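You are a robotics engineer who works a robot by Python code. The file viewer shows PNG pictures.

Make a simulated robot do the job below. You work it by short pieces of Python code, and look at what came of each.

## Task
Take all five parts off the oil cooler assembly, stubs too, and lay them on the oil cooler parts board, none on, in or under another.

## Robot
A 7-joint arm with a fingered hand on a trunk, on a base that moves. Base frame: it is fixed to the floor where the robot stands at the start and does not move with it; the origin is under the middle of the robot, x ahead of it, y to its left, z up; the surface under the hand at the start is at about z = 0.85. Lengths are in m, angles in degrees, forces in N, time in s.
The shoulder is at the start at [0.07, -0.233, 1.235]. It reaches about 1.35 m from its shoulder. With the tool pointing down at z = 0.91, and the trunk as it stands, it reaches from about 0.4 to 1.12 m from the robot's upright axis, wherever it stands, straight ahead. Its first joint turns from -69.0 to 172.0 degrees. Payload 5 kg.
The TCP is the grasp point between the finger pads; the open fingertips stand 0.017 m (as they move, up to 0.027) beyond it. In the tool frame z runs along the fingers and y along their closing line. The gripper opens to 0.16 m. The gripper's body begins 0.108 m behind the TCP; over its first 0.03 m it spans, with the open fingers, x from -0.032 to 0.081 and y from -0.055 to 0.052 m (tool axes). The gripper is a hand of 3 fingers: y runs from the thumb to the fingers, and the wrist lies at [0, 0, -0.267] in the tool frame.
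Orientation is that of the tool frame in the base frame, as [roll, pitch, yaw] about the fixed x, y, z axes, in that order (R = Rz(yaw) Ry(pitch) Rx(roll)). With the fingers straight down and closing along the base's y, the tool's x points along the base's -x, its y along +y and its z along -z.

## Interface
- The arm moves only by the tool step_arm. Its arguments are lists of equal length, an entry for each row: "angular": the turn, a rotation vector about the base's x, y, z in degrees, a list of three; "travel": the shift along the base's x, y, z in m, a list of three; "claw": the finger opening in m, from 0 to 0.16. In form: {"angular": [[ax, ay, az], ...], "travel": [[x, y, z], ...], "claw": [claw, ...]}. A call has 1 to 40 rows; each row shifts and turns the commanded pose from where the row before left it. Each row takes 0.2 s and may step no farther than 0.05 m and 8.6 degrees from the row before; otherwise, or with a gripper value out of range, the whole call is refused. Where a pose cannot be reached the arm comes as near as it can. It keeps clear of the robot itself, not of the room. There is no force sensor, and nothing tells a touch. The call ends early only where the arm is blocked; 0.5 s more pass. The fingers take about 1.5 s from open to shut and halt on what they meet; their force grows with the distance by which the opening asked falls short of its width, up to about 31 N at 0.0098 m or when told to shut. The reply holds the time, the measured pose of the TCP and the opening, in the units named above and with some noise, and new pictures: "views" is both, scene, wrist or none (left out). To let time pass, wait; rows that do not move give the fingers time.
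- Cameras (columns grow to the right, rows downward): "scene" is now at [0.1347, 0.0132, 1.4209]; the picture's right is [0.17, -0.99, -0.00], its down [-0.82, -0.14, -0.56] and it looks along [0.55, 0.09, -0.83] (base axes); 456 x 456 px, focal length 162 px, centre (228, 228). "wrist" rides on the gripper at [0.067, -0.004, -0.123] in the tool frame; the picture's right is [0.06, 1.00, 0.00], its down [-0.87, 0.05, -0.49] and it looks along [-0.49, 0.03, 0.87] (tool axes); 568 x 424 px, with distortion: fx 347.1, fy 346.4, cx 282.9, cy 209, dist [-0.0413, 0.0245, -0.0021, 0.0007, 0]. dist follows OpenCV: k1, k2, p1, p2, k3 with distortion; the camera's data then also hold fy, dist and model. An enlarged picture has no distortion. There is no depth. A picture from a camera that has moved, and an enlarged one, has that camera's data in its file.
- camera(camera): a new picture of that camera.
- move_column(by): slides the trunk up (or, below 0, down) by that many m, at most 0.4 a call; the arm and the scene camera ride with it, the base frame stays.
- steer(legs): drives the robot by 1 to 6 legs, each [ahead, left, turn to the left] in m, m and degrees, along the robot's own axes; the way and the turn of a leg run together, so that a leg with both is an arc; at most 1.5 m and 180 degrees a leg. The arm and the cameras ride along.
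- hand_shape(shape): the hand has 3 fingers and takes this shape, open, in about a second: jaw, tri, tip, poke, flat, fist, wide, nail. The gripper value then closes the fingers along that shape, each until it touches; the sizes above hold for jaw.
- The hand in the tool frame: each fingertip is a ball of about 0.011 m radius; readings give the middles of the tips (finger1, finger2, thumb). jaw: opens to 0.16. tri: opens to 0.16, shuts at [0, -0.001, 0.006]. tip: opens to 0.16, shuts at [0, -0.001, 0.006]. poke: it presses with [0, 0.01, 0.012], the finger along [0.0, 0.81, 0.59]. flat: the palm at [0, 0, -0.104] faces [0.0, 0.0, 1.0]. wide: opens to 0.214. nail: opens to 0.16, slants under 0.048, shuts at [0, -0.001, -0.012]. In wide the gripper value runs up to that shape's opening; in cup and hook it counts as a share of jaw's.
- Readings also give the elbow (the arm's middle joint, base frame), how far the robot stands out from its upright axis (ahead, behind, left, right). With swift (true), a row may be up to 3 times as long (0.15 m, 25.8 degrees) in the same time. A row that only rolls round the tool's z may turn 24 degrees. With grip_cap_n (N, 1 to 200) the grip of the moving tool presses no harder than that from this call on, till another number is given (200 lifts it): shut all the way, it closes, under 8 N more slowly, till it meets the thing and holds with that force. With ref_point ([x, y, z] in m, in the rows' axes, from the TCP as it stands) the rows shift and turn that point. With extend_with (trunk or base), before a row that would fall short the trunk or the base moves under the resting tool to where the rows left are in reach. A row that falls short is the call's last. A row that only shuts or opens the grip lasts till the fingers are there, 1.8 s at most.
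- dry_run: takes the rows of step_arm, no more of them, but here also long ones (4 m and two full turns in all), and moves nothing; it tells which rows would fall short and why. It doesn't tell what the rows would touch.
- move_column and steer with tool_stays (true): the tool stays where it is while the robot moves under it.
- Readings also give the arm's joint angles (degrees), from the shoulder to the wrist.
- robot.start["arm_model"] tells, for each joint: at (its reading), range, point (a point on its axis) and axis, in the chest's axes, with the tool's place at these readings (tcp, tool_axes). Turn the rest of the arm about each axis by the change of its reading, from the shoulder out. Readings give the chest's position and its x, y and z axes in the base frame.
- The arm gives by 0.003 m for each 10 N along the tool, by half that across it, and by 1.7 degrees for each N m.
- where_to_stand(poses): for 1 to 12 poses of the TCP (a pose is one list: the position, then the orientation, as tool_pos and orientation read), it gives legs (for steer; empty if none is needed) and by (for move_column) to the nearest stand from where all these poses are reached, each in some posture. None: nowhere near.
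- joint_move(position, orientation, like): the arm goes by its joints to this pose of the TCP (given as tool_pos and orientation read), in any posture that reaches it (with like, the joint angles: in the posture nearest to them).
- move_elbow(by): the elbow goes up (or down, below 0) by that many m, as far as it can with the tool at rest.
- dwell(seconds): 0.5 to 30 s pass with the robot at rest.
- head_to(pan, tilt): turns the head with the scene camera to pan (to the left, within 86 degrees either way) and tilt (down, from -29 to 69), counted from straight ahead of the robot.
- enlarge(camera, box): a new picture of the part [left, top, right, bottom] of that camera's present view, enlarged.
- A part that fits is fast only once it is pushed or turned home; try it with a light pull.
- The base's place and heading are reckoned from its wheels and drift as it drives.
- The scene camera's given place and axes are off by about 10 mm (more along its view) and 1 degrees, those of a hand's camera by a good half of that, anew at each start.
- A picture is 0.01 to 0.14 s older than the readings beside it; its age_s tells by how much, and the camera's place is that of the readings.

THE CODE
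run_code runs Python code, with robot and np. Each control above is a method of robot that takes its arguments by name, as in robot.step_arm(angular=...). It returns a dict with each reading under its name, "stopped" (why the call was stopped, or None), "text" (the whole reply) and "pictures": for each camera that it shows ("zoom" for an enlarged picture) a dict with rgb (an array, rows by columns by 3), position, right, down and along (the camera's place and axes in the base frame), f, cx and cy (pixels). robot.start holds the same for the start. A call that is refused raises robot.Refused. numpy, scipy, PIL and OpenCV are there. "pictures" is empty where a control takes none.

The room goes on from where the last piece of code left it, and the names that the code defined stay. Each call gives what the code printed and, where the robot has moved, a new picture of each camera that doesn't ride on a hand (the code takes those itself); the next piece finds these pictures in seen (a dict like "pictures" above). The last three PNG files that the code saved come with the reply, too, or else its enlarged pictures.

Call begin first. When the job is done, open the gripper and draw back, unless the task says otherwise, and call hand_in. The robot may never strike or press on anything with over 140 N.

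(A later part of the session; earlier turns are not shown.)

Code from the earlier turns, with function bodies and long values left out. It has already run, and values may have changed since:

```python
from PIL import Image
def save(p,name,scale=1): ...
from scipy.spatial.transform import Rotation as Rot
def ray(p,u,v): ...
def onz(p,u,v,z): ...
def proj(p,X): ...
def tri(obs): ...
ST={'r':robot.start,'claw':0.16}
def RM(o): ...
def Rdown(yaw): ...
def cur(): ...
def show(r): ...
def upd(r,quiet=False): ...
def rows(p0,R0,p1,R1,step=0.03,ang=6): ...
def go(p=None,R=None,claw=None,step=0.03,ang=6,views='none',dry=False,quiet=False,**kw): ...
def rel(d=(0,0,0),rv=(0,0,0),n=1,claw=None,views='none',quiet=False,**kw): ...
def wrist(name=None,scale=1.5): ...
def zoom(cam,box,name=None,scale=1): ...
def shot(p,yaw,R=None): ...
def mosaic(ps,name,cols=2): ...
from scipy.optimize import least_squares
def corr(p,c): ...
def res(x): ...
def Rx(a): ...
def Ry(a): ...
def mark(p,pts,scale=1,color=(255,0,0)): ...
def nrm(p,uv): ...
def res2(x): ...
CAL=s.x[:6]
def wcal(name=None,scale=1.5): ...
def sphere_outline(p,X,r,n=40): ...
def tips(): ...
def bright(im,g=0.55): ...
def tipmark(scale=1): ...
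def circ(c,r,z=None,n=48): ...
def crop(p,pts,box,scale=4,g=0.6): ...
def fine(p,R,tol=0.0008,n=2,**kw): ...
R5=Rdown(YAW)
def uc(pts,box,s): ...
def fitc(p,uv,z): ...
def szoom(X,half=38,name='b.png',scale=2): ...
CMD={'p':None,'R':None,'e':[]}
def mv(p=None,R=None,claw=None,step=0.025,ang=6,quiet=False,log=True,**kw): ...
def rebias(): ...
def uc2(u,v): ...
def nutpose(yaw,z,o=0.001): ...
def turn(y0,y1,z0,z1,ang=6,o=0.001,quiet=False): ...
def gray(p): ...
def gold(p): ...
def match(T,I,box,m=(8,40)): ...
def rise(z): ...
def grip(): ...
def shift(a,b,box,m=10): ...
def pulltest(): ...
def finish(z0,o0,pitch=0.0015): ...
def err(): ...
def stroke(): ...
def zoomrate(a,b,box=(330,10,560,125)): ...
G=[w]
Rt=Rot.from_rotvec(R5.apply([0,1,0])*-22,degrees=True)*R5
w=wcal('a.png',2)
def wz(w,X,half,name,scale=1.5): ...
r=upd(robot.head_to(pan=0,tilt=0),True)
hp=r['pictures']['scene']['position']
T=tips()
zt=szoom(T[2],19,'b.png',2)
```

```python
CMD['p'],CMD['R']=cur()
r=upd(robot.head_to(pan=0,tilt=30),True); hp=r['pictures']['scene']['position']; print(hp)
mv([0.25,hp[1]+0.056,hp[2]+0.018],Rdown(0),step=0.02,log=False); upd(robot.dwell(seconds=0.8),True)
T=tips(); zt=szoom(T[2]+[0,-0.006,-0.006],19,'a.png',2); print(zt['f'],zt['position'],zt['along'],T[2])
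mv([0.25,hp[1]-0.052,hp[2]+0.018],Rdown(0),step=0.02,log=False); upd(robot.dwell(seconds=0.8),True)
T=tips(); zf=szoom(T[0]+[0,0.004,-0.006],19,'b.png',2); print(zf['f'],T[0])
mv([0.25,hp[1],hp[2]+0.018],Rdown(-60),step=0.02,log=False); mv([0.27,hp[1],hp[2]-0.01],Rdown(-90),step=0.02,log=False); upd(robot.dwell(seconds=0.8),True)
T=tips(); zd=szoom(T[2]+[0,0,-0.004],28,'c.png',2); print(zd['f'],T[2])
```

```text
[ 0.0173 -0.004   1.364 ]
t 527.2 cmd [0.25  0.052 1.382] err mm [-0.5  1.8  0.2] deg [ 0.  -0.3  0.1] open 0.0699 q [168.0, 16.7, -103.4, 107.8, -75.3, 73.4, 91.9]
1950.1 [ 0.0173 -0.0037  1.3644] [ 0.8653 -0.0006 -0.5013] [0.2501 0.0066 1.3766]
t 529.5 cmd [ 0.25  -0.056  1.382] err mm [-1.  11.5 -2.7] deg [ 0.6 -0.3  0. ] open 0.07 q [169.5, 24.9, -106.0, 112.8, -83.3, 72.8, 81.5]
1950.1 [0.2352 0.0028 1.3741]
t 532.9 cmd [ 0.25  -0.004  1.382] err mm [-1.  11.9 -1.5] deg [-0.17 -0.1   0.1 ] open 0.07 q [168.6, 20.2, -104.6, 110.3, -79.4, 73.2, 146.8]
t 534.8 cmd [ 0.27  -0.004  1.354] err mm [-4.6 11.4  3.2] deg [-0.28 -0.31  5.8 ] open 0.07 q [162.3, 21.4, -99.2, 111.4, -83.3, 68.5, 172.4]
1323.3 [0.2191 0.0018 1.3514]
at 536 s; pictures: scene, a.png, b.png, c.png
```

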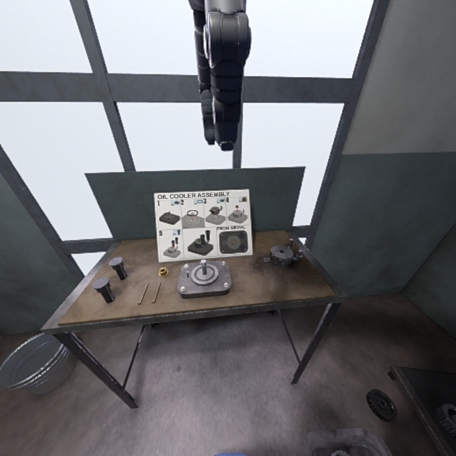

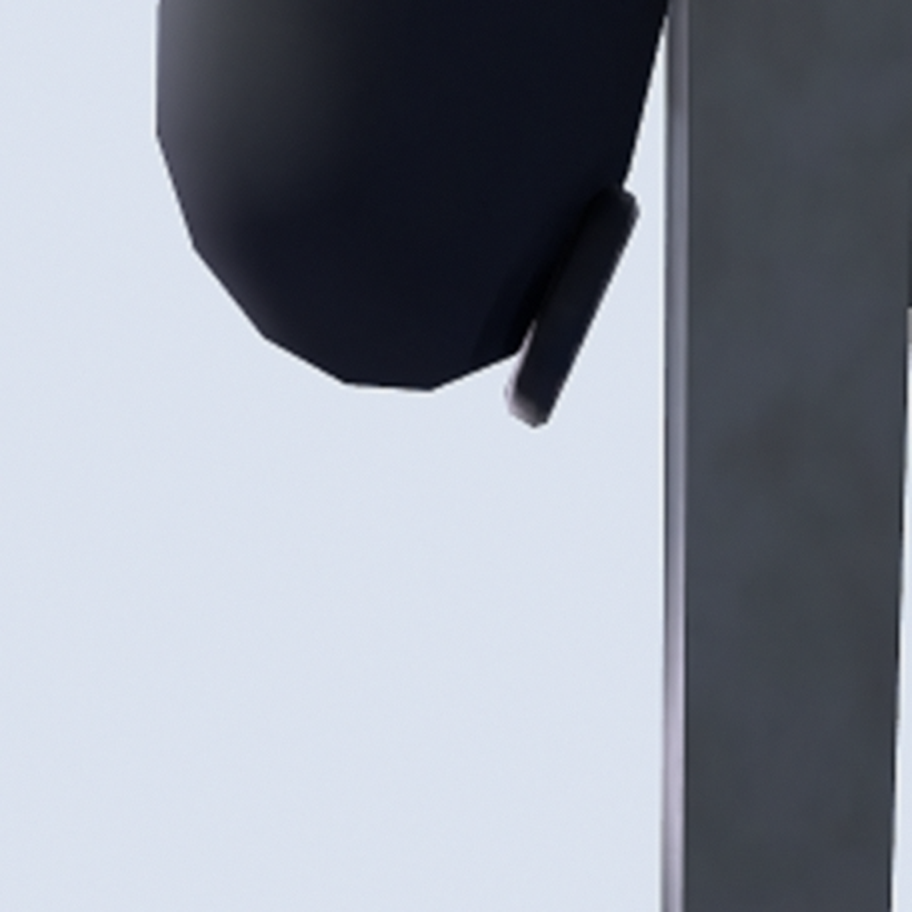

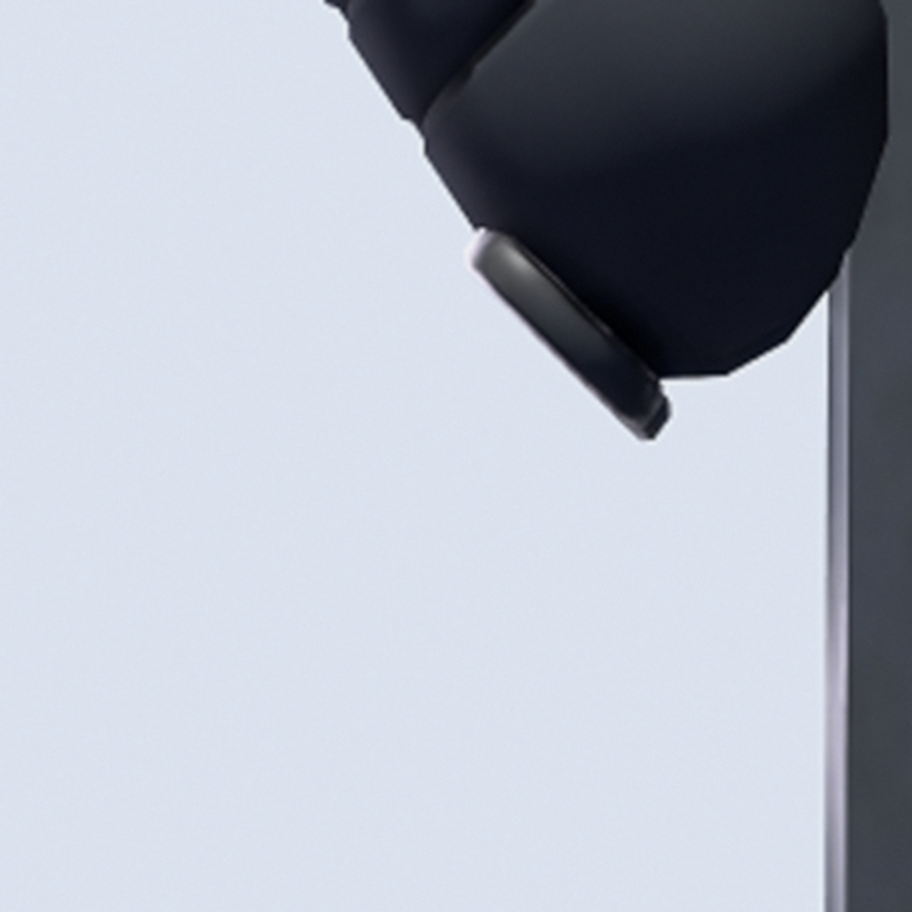

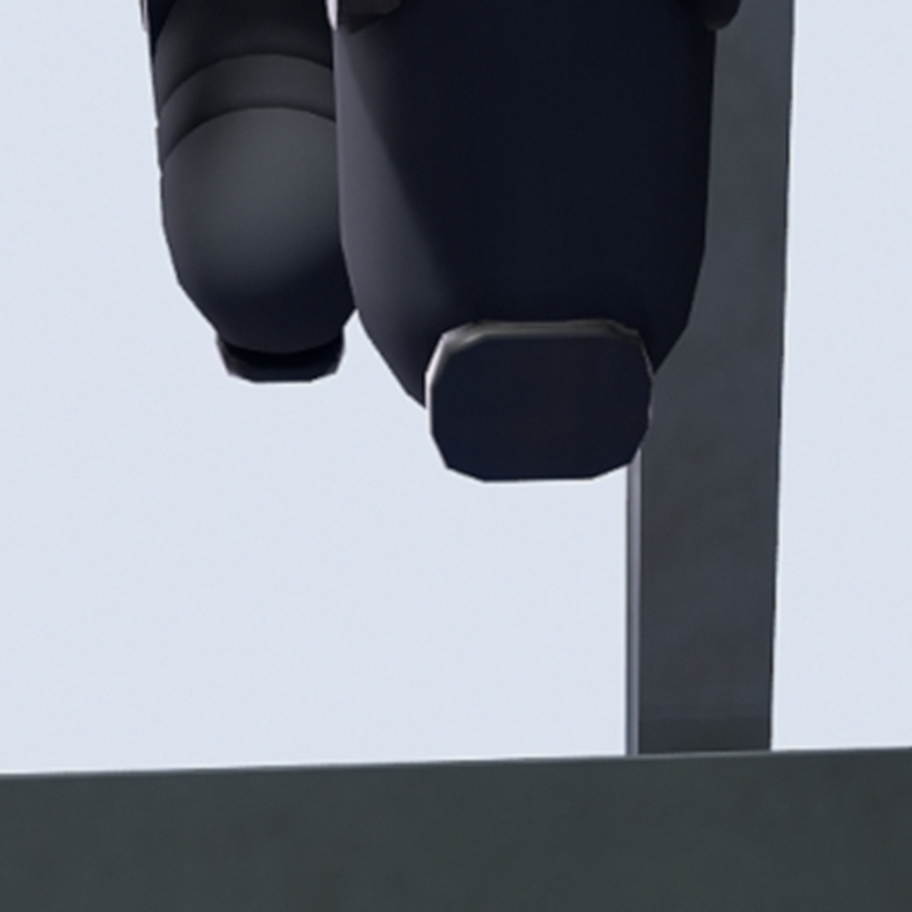

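```python
CMD['p'],CMD['R']=cur(); CMD['e']=[]
mv([0.36,0.04,1.22],Rdown(-40),claw=0.13,log=False)
mv([0.42,0.09,1.06],R5); mv([0.46,0.09,1.0],R5); mv([0.48,0.0935,0.96],R5,step=0.01); rebias()
upd(robot.head_to(pan=7,tilt=35),True)
mv([0.489,0.0945,0.95],R5,step=0.01); upd(robot.dwell(seconds=0.5),True)
w=wcal('a.png',1.5); G.append(w); print(w['position'])
z1=corr(zoom('wrist',[235,0,331,72],'b.png',2),CAL); print(z1['f'])
z2=wz(w,[0.4575,0.128,0.899],48,'c.png',2)
```

```text
t 537.8 cmd [0.36 0.04 1.22] err mm [-1.1  0.9  0.2] deg [-0.15  0.13 -0.3 ] open 0.1293 q [151.7, 18.9, -105.4, 115.9, -67.1, 54.6, 140.6]
t 540.0 cmd [0.42 0.09 1.06] err mm [ 0.1 -1.1 -1.2] deg [-0.02  0.2  -0.3 ] open 0.1293 q [141.7, 11.5, -113.1, 117.1, -55.5, 39.7, 102.4]
t 541.2 cmd [0.46 0.09 1.  ] err mm [-1.9 -1.2 -0.5] deg [-0.02  0.2  -0.3 ] open 0.1293 q [136.8, 9.8, -117.0, 115.0, -54.3, 34.5, 100.0]
t 542.6 cmd [0.48   0.0935 0.96  ] err mm [ 1.3 -0.1 -0.2] deg [-0.03  0.3  -0.3 ] open 0.1293 q [133.5, 8.4, -119.3, 113.2, -53.3, 31.4, 98.8]
bias [-0.0002 -0.0008 -0.0006 -0.0214  0.2324 -0.3   ]
t 544.4 cmd [0.489  0.0945 0.95  ] err mm [0.4 1.2 0. ] deg [-0.18 -0.22 -0.  ] open 0.1293 q [132.6, 8.0, -119.9, 112.5, -53.1, 30.2, 97.9]
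[0.4255 0.0878 1.0711]
1989.7
at 545 s; pictures: scene, a.png, b.png, c.png
```

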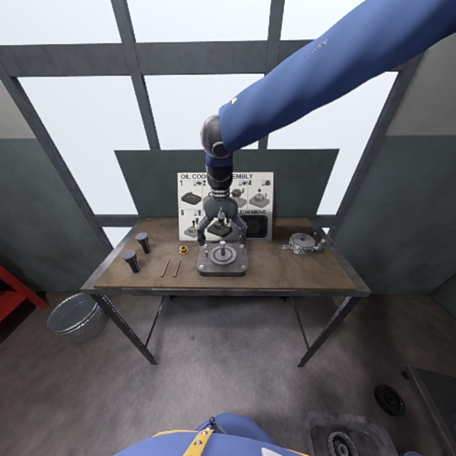

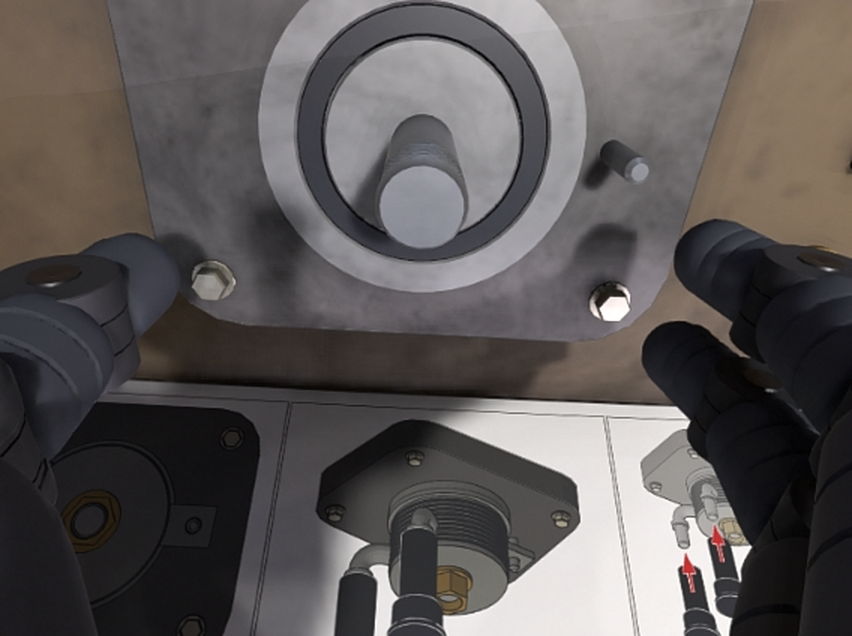

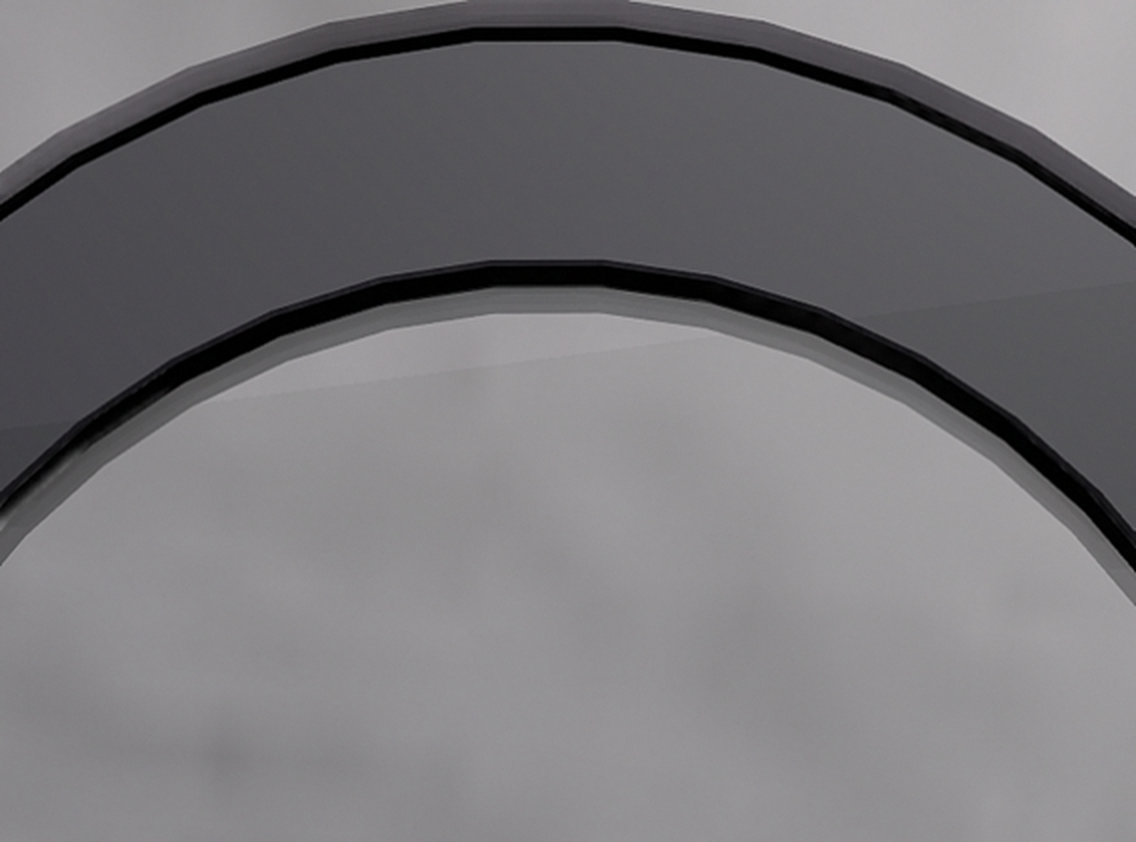

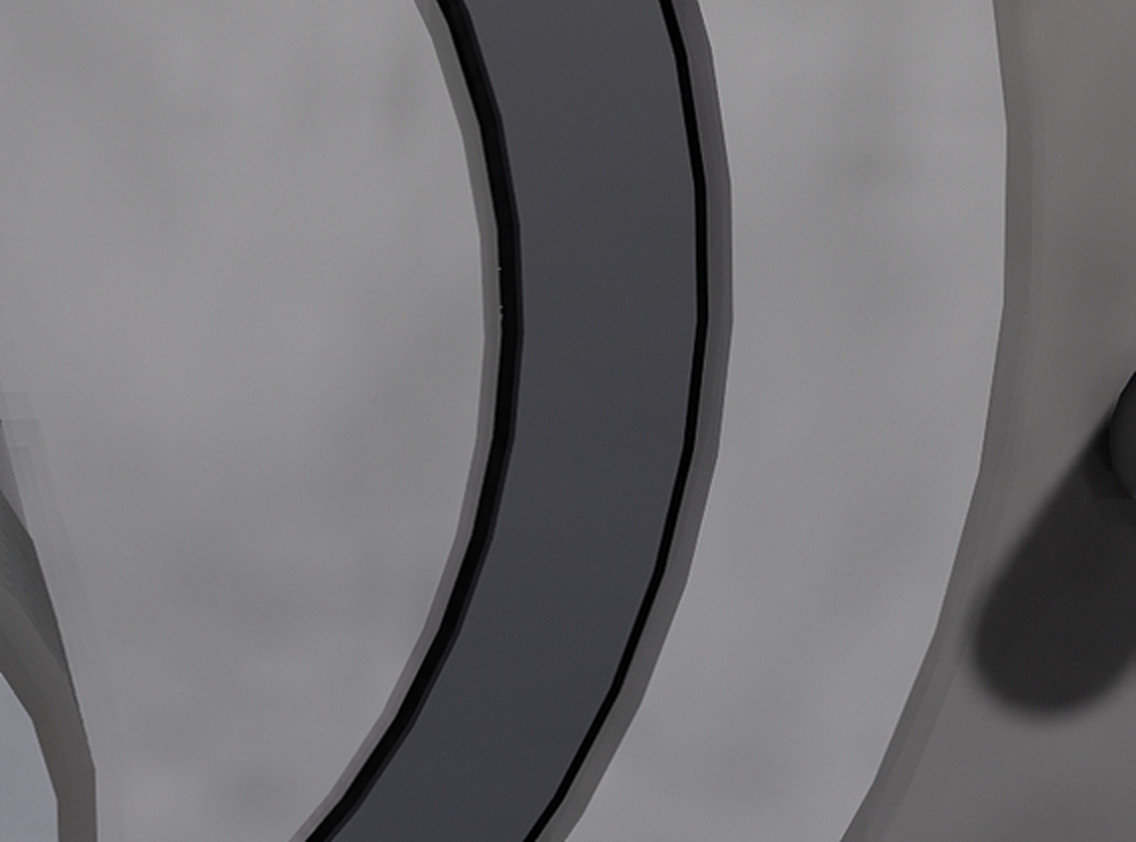

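```python
mv([0.44,0.09,1.05],R5,step=0.02)
mv([0.33,0.03,1.25],Rdown(0)); 
r=upd(robot.head_to(pan=0,tilt=30),True)
mv([0.27,0.0,1.375],Rdown(0),step=0.02)
upd(robot.hand_shape(shape='nail'),True); ST['claw']=0.16
ims=[]
for o in (0.09,0.075,0.065,0.058,0.052,0.046):
    mv(claw=o,quiet=True,log=False); upd(robot.dwell(seconds=1.0),True); print(o,ST['r']['opening'],ST['r']['fingertips'])
    z=szoom(CMD['p']+[0,0,0.01],58,None); ims.append({'rgb':np.asarray(z['rgb'])[80:340],'z':z})
mosaic(ims,'a.png',2); Image.open('a.png').resize((1368,1170),Image.LANCZOS).save('a.png'); print(z['f'])
```

```text
t 546.6 cmd [0.44 0.09 1.05] err mm [-0.4  0.1  1.4] deg [ 0.15 -0.49  0.1 ] open 0.1293 q [140.8, 11.0, -114.7, 115.6, -55.3, 38.5, 100.2]
t 549.0 cmd [0.33 0.03 1.25] err mm [-0.1 -0.5  1.1] deg [ 0.1 -0.4 -0.4] open 0.1293 q [156.0, 20.3, -104.9, 117.0, -66.5, 58.3, 101.3]
t 552.0 cmd [0.27  0.    1.375] err mm [-0.7 -0.3  1.9] deg [ 0.1 -0.4 -0.3] open 0.1293 q [168.9, 20.3, -107.6, 109.9, -77.5, 72.4, 86.0]
0.09 0.0918 [[0.015, 0.0547, 0.0058], [-0.015, 0.0551, 0.006], [0.0003, -0.0571, 0.0045]]
0.075 0.0745 [[0.0156, 0.0473, 0.0057], [-0.0148, 0.0478, 0.0066], [-0.0002, -0.049, 0.0048]]
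0.065 0.0646 [[0.0144, 0.043, 0.0004], [-0.0155, 0.0425, 0.0003], [-0.0007, -0.0439, -0.0007]]
0.058 0.0573 [[0.0148, 0.0401, -0.0039], [-0.0155, 0.0399, -0.0036], [-0.0003, -0.041, -0.0056]]
0.052 0.0519 [[0.0157, 0.0366, -0.0076], [-0.0152, 0.0368, -0.0077], [0.0005, -0.0384, -0.0095]]
0.046 0.0476 [[0.015, 0.035, -0.0125], [-0.0154, 0.0332, -0.0115], [0.0009, -0.0351, -0.0131]]
638.8
at 567 s; pictures: scene, a.png
```

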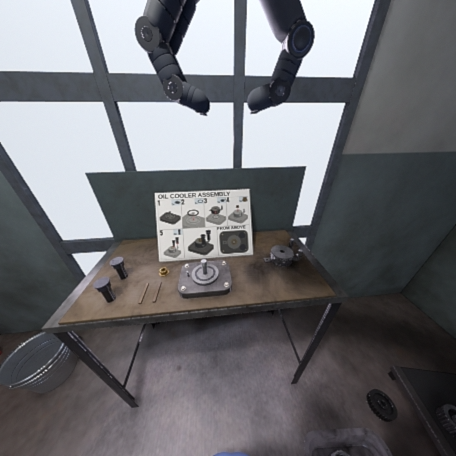

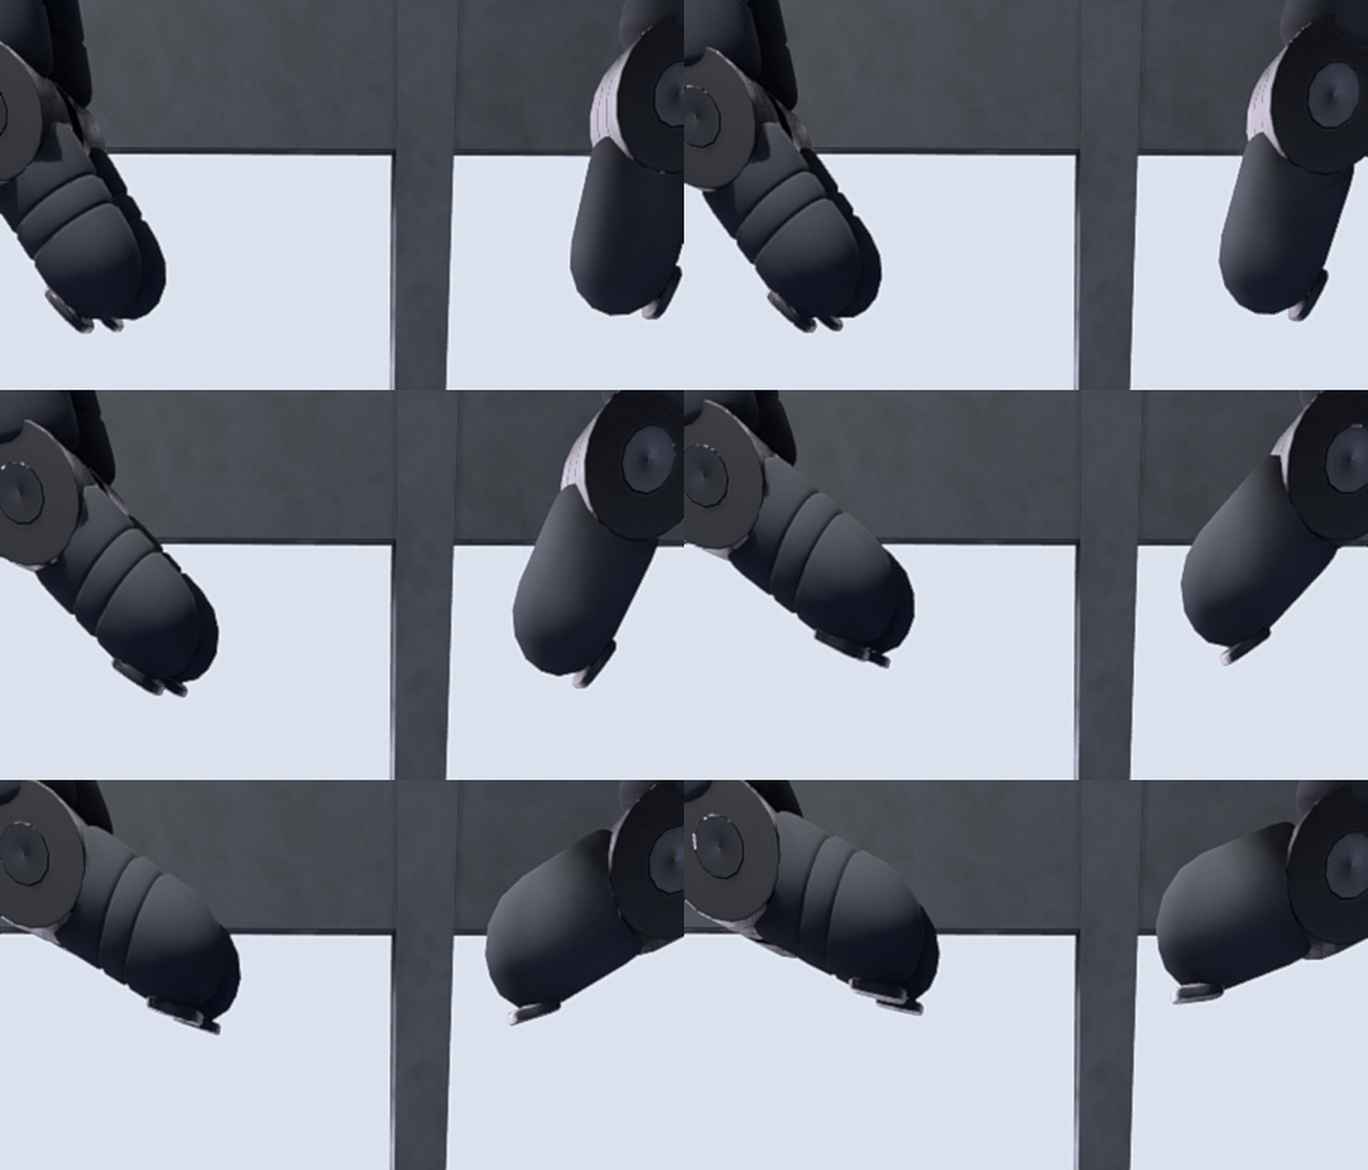

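```python
mv(claw=0.065,quiet=True,log=False); robot.dwell(seconds=0.8); mv(claw=0.059,quiet=True,log=False); upd(robot.dwell(seconds=1.0),True); print(ST['r']['opening'],ST['r']['fingertips'])
sN=szoom(CMD['p']+[0,0,0.0],40,'a.png',2); stA=ST['r']
w=wcal(); T=tips(); print(proj(w,T))
def wzb(u,v,half,name=None,scale=2,g=0.5):
    hh=half*424/568; p=corr(zoom('wrist',[u-half,v-hh,u+half,v+hh]),CAL)
    if name: save({'rgb':bright(p['rgb'],g)},name,scale)
    return p
uv=proj(w,T)
zT=wzb(uv[2][0]+10,uv[2][1]-10,60,'b.png'); zF=wzb(uv[0][0]-10,uv[0][1]-10,60,'c.png')
```

```text
0.0589 [[0.0145, 0.0397, -0.0027], [-0.0152, 0.0402, -0.0034], [0.0005, -0.0406, -0.0052]]
[[385.2973 174.2763]
 [371.8282 240.7368]
 [170.3607 198.3914]]
at 571 s; pictures: scene, a.png, b.png, c.png
```

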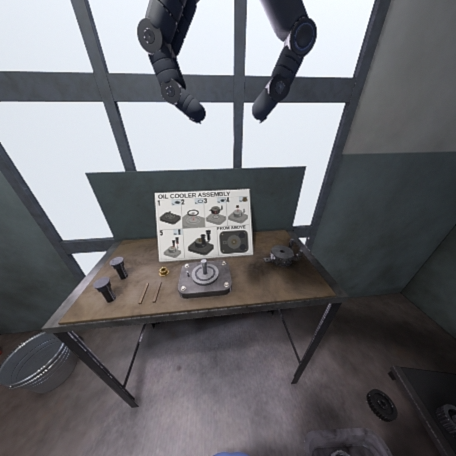

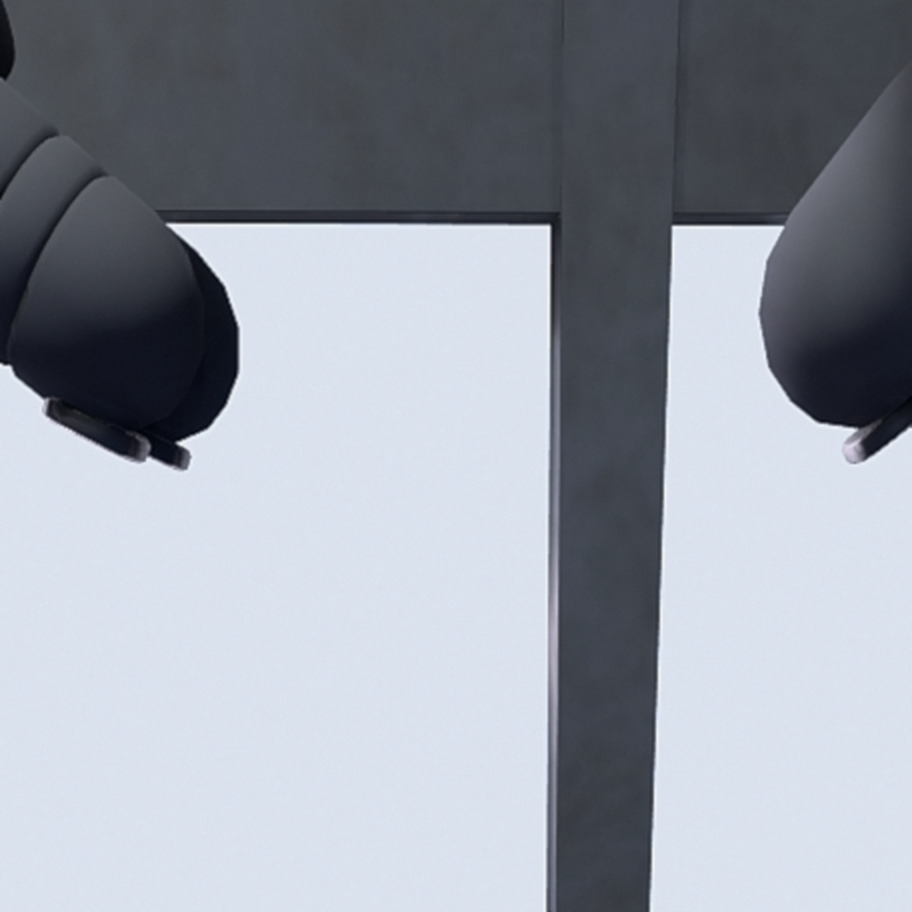

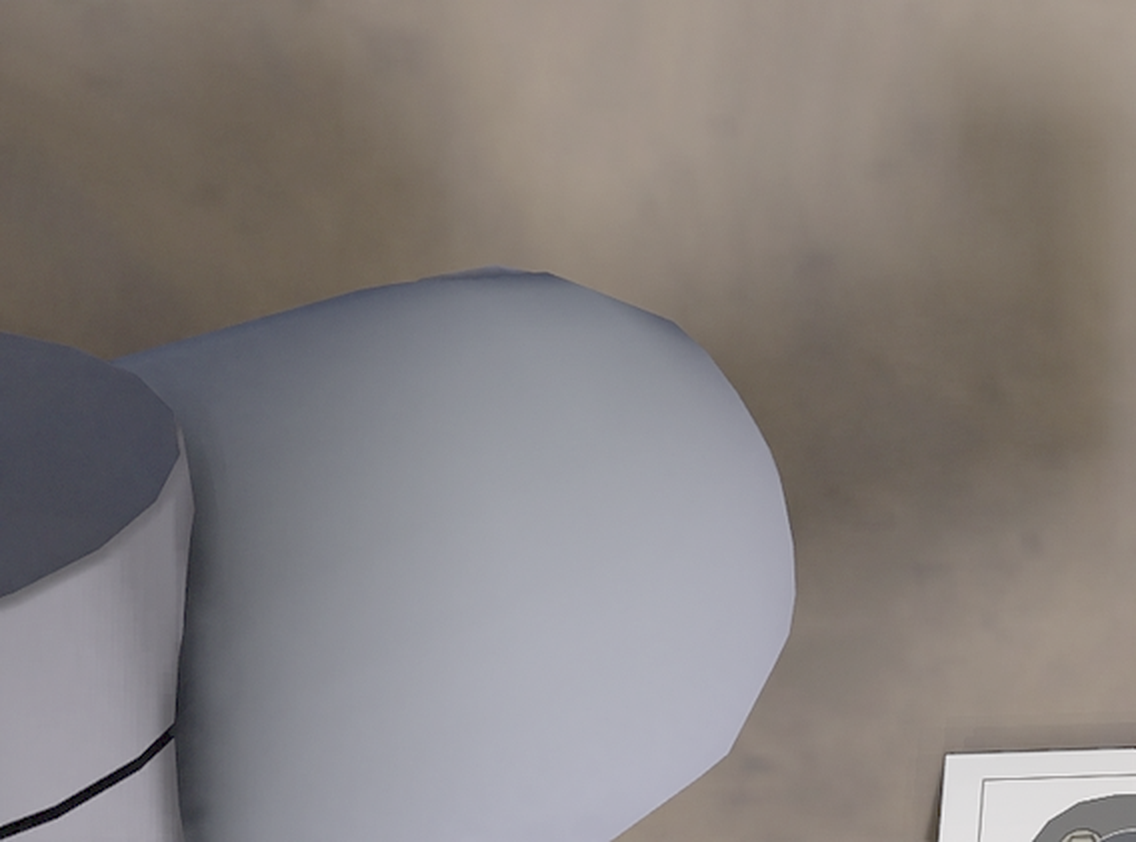

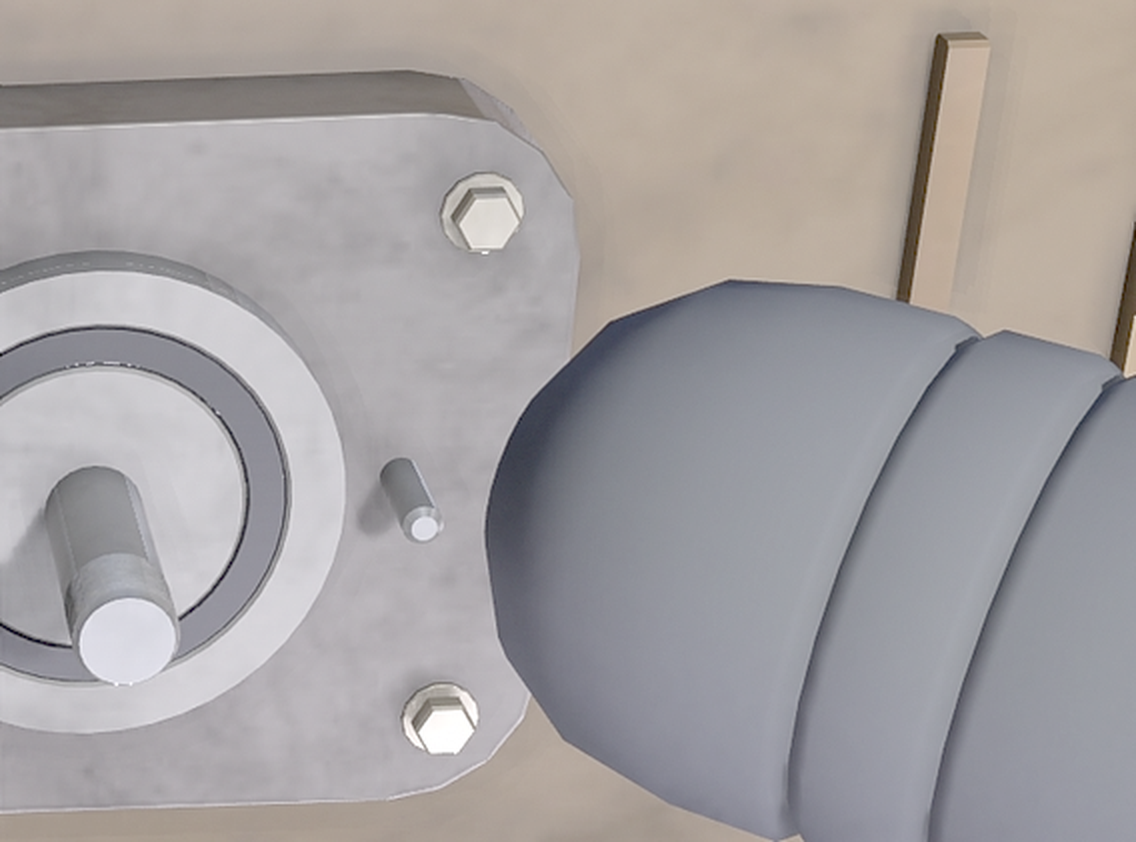

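```python
def tooly(p,u,v,xz,st):
    # y in tool frame where the ray passes nearest the line (x,z fixed)
    P0=np.array(st['tool_pos']);R=RM(st['orientation']); o,d=ray(p,u,v); o=R.inv().apply(o-P0); d=R.inv().apply(d)
    t=((xz[0]-o[0])*d[0]+(xz[1]-o[2])*d[2])/(d[0]**2+d[2]**2); return o+t*d
print(tooly(zT,795/2,580/2,(0,-0.005),stA),tooly(zF,486/2,530/2,(0.015,-0.003),stA))
mv([0.36,0.05,1.22],Rdown(5),log=False); mv([0.44,0.09,1.04],Rdown(10),log=False)
for dz in (-0.15,-0.1):
    r=upd(robot.move_column(by=dz,tool_stays=True)); print(r['elbow'],r['chest position'])
r=upd(robot.head_to(pan=10,tilt=22),True); print(r['pictures']['scene']['position'])
print(robot.dry_run(angular=[[0,-10,0]],travel=[[0.01,0,-0.13]],claw=[0.06])['text'])
z=szoom([0.46,0.09,0.92],35,'b.png',2)
```

```text
[-0.0013 -0.0278 -0.0057] [ 0.0139  0.0325 -0.0035]
t 573.2 cmd [0.36 0.05 1.22] err mm [-0.7 -1.   0.8] deg [ 0.33 -0.37 -0.2 ] open 0.0589 q [152.6, 18.1, -106.0, 115.7, -65.1, 54.5, 96.8]
t 575.6 cmd [0.44 0.09 1.04] err mm [-0.9 -1.5 -1.3] deg [ 0.21 -0.06  0.1 ] open 0.0589 q [138.0, 11.9, -112.5, 115.9, -58.0, 36.8, 95.2]
t 578.5 pos [0.4398, 0.0909, 1.0397] ori [179.8, 0.1, -169.9] open 0.0589 q [148.6, 11.8, -111.7, 107.1, -63.2, 51.8, 86.7] stopped None
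[0.2337, -0.3143, 1.4559] [-0.1356, -0.0028, 0.9857]
t 580.6 pos [0.4397, 0.0907, 1.0394] ori [179.8, 0.1, -169.9] open 0.0589 q [155.8, 9.3, -114.7, 98.6, -68.0, 61.8, 77.2] stopped None
[0.1737, -0.2932, 1.3918] [-0.1356, -0.002, 0.8877]
[0.0198 0.0161 1.1313]
every row is in reach
fingertips at the last pose, as now bent (base frame): [[0.427, 0.127, 0.909], [0.457, 0.132, 0.915], [0.455, 0.05, 0.917]]
at 582 s; pictures: scene, b.png
```

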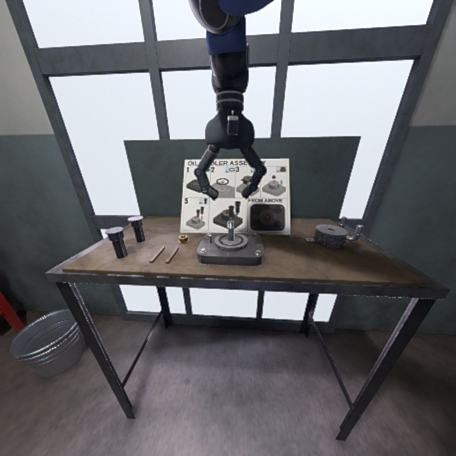

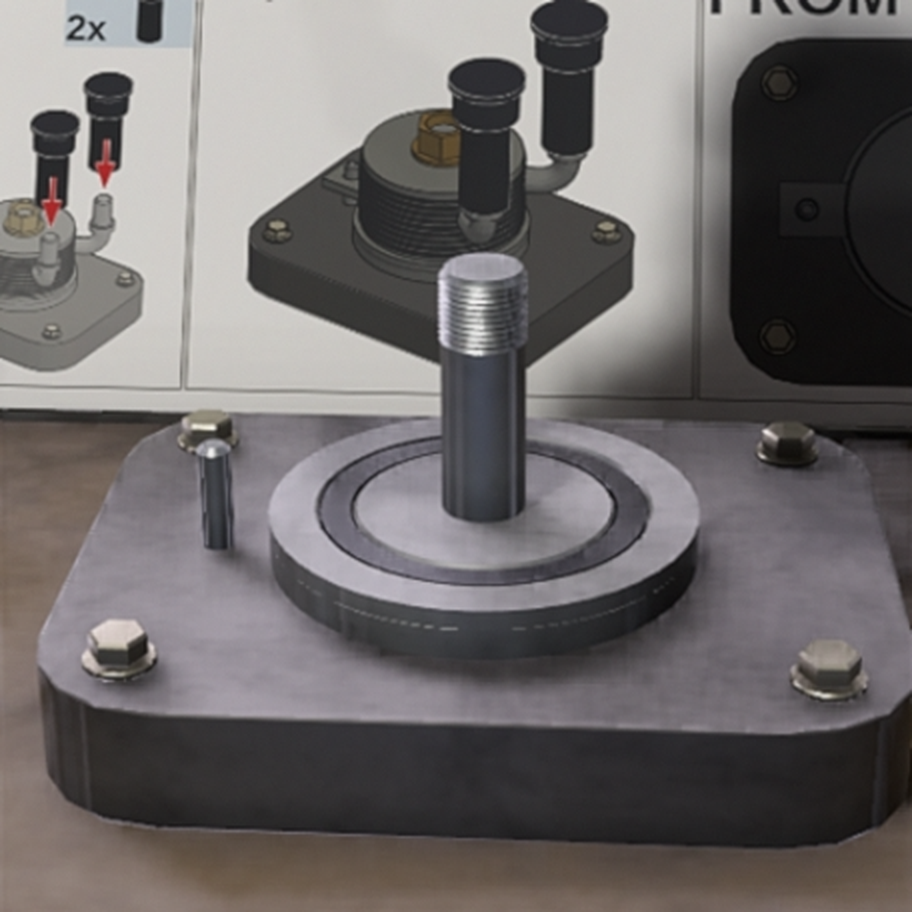

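```python
from scipy.ndimage import map_coordinates
CMD['e']=[]
G2=[]
for p in ([0.44,0.09,1.0],[0.47,0.06,0.995],[0.47,0.125,0.995],[0.42,0.085,0.99]):
    mv(p,Rdown(10),step=0.015); upd(robot.dwell(seconds=0.5),True); G2.append(wcal())
rebias()
def edges(p,c,r,z,dr=0.004,sign=1,n=72):
    g=gray(p); out=[]
    for t in np.linspace(0,2*np.pi,n,endpoint=False):
        rr=np.linspace(r-dr,r+dr,41); X=np.stack([c[0]+rr*np.cos(t),c[1]+rr*np.sin(t),np.full(41,z)],1); uv=proj(p,X)
        if uv.min()<2 or uv[:,0].max()>g.shape[1]-3 or uv[:,1].max()>g.shape[0]-3: continue
        v=map_coordinates(g,[uv[:,1],uv[:,0]],order=1); d=np.gradient(v)*sign; k=np.argmax(d[2:-2])+2
        if d[k]>2.0: out.append(uv[k])
    return np.array(out)
VV=G2+G
ED=[edges(p,[0.461,0.092],0.0385,0.899,0.003,1) for p in VV]
def rs(x):
    o=[]
    for p,e in zip(VV,ED):
        X=np.array([onz(p,u,v,x[2]) for u,v in e]); o+=list((np.linalg.norm(X[:,:2]-x[:2],axis=1)-x[3])*1000)
    return np.array(o)
s=least_squares(rs,[0.461,0.092,0.899,0.0385],loss='cauchy',f_scale=0.7,x_scale=0.001); print(s.x,[len(e) for e in ED])
RC=s.x[:3].copy()
for p,e in zip(VV,ED):
    X=np.array([onz(p,u,v,RC[2]) for u,v in e]); print(least_squares(lambda c:(np.linalg.norm(X[:,:2]-c[:2],axis=1)-c[2])*1000,[0.461,0.092,0.038],loss='cauchy',f_scale=0.3,x_scale=0.001).x)
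mosaic([crop(p,np.vstack([circ(RC,s.x[3]),circ(RC,0.05)]),[130,0,440,300],2) for p in G2],'a.png')
```

```text
t 582.9 cmd [0.44 0.09 1.  ] err mm [-0.5  0.5  1.6] deg [ 0.21 -0.06  0.1 ] open 0.0589 q [152.4, 10.7, -112.5, 102.2, -66.7, 57.4, 81.3]
t 584.3 cmd [0.47  0.06  0.995] err mm [-1.4  0.4  0. ] deg [0.3  0.05 0.1 ] open 0.0589 q [152.4, 11.8, -116.3, 101.1, -66.6, 57.3, 76.9]
t 586.5 cmd [0.47  0.125 0.995] err mm [0.3 0.2 0.1] deg [ 0.21 -0.06  0.1 ] open 0.0589 q [151.1, 6.2, -114.3, 96.5, -66.0, 58.1, 79.6]
t 588.4 cmd [0.42  0.085 0.99 ] err mm [-0.1  0.2 -0.4] deg [ 0.33 -0.14  0.1 ] open 0.0589 q [152.0, 12.4, -110.2, 105.5, -66.6, 56.1, 84.1]
bias [-0.0004  0.0003  0.0003  0.2636 -0.0548  0.1002]
[0.4603 0.0916 0.9031 0.0393] [62, 67, 63, 62, 62, 56, 65]
[0.4607 0.0911 0.0392]
[0.4604 0.0924 0.0394]
[0.4586 0.0913 0.0392]
[0.4617 0.0909 0.0393]
[0.461  0.0911 0.0392]
[0.4601 0.0916 0.0394]
[0.4601 0.0927 0.0395]
at 589 s; pictures: scene, a.png
```

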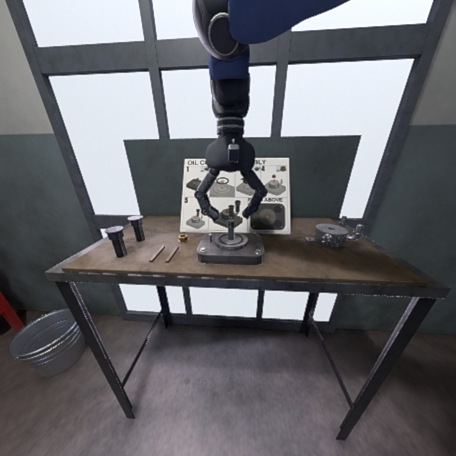

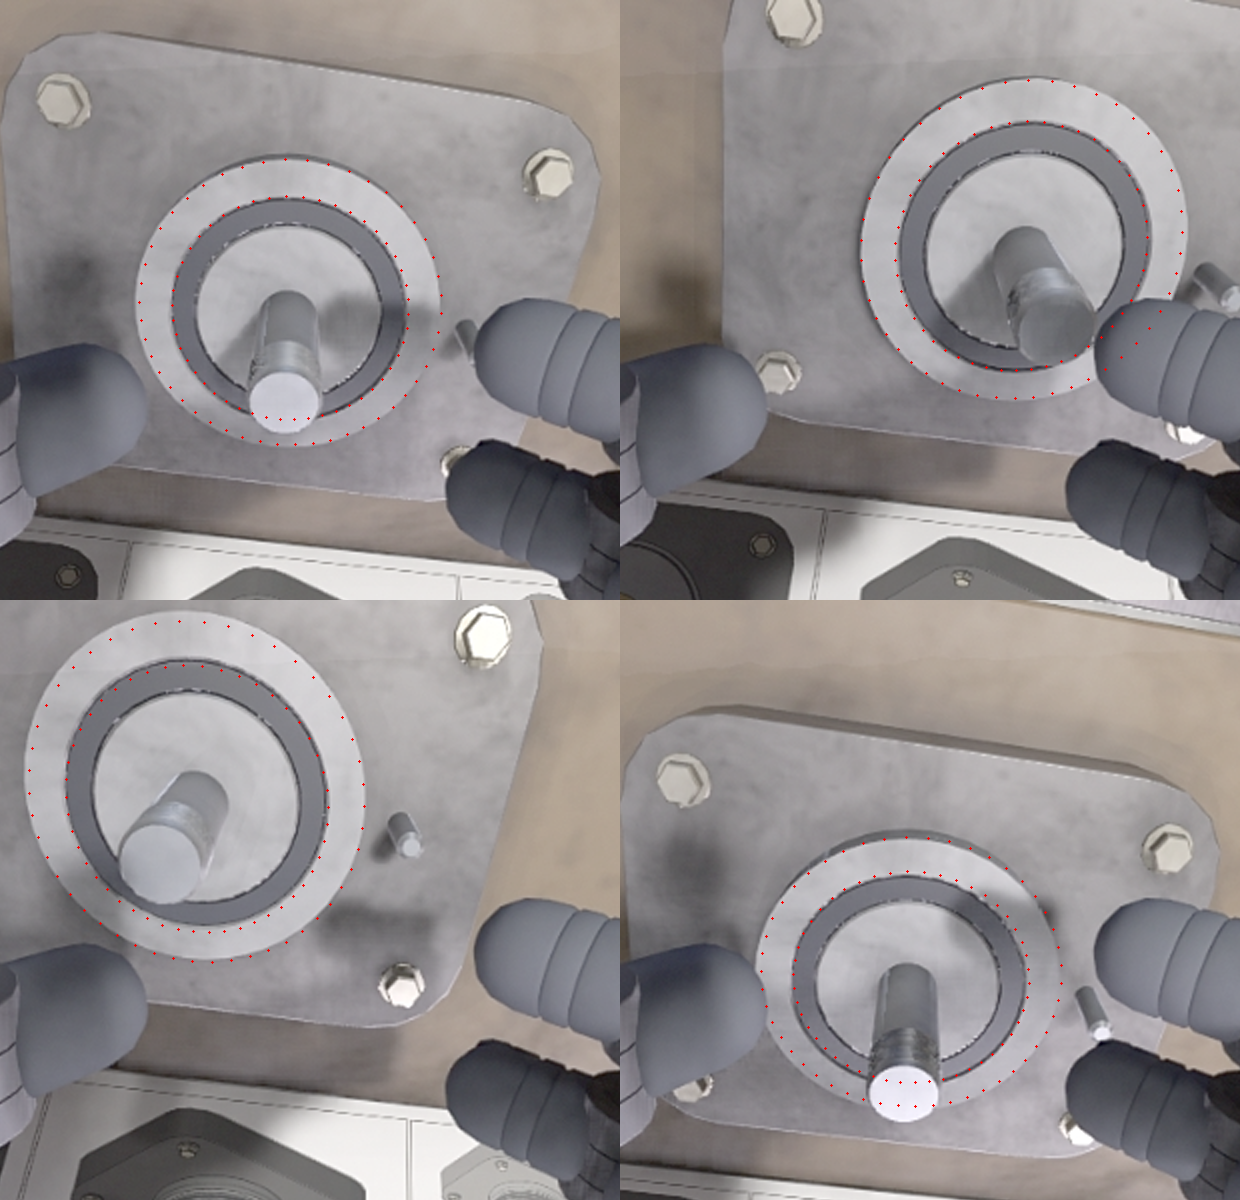

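```python
RC=np.array([0.4603,0.0916,0.902])
cT=np.array([0.006,-0.0384,0.0100]); cF=np.array([0.021,0.0388,0.0110])
def ringR(yaw,rho,cT=cT,cF=cF,extra=0):
    v=cF-cT; sr=np.sin(np.radians(rho)); a=-(v[0]*sr+v[2]*np.cos(np.radians(rho))-extra)/v[1]
    d=np.array([sr,a,np.sqrt(1-sr*sr-a*a)]); ax_=np.cross(d,[0,0,1.]); 
    Q=Rot.from_rotvec(ax_/np.linalg.norm(ax_)*np.arccos(d[2]))
    return Rdown(yaw)*Q
RR=ringR(10,10); print(RR.apply(cT),RR.apply(cF))
pc=RC-RR.apply((cT+cF)/2); print(pc)
mv(pc+[0,0,0.08],RR,step=0.015); mv(pc+[0,0,0.03],step=0.01); mv(pc+[0,0,0.010],step=0.005); upd(robot.dwell(seconds=0.5),True)
def hz(X,half,name=None,scale=2,g=0.6):
    p=szoom(X,half,None)
    if name: save({'rgb':bright(p['rgb'],g)},name,scale)
    return p
h=hz(RC+[0,0,0.01],26,'b.png')
w=wcal(); save(crop(w,np.vstack([circ(RC,0.0395)]),[100,20,470,320],3),'a.png')
```

```text
[ 0.0026 -0.038  -0.0127] [-0.0255  0.0355 -0.0127]
[0.4717 0.0929 0.9147]
t 590.1 cmd [0.4717 0.0929 0.9947] err mm [ 0.6 -0.5  0.1] deg [-0.47 -0.18 -0.15] open 0.0589 q [151.7, 13.6, -111.0, 105.5, -63.2, 46.2, 85.7]
t 591.5 cmd [0.4717 0.0929 0.9447] err mm [-0.8  0.9 -0.6] deg [-0.36 -0.26 -0.13] open 0.0589 q [148.5, 14.3, -110.5, 109.7, -61.3, 41.1, 89.4]
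t 592.9 cmd [0.4717 0.0929 0.9247] err mm [-0.4 -0.4 -0.4] deg [-0.36 -0.26 -0.13] open 0.0589 q [147.4, 14.3, -110.8, 111.0, -60.2, 39.3, 90.6]
at 593 s; pictures: scene, b.png, a.png
```

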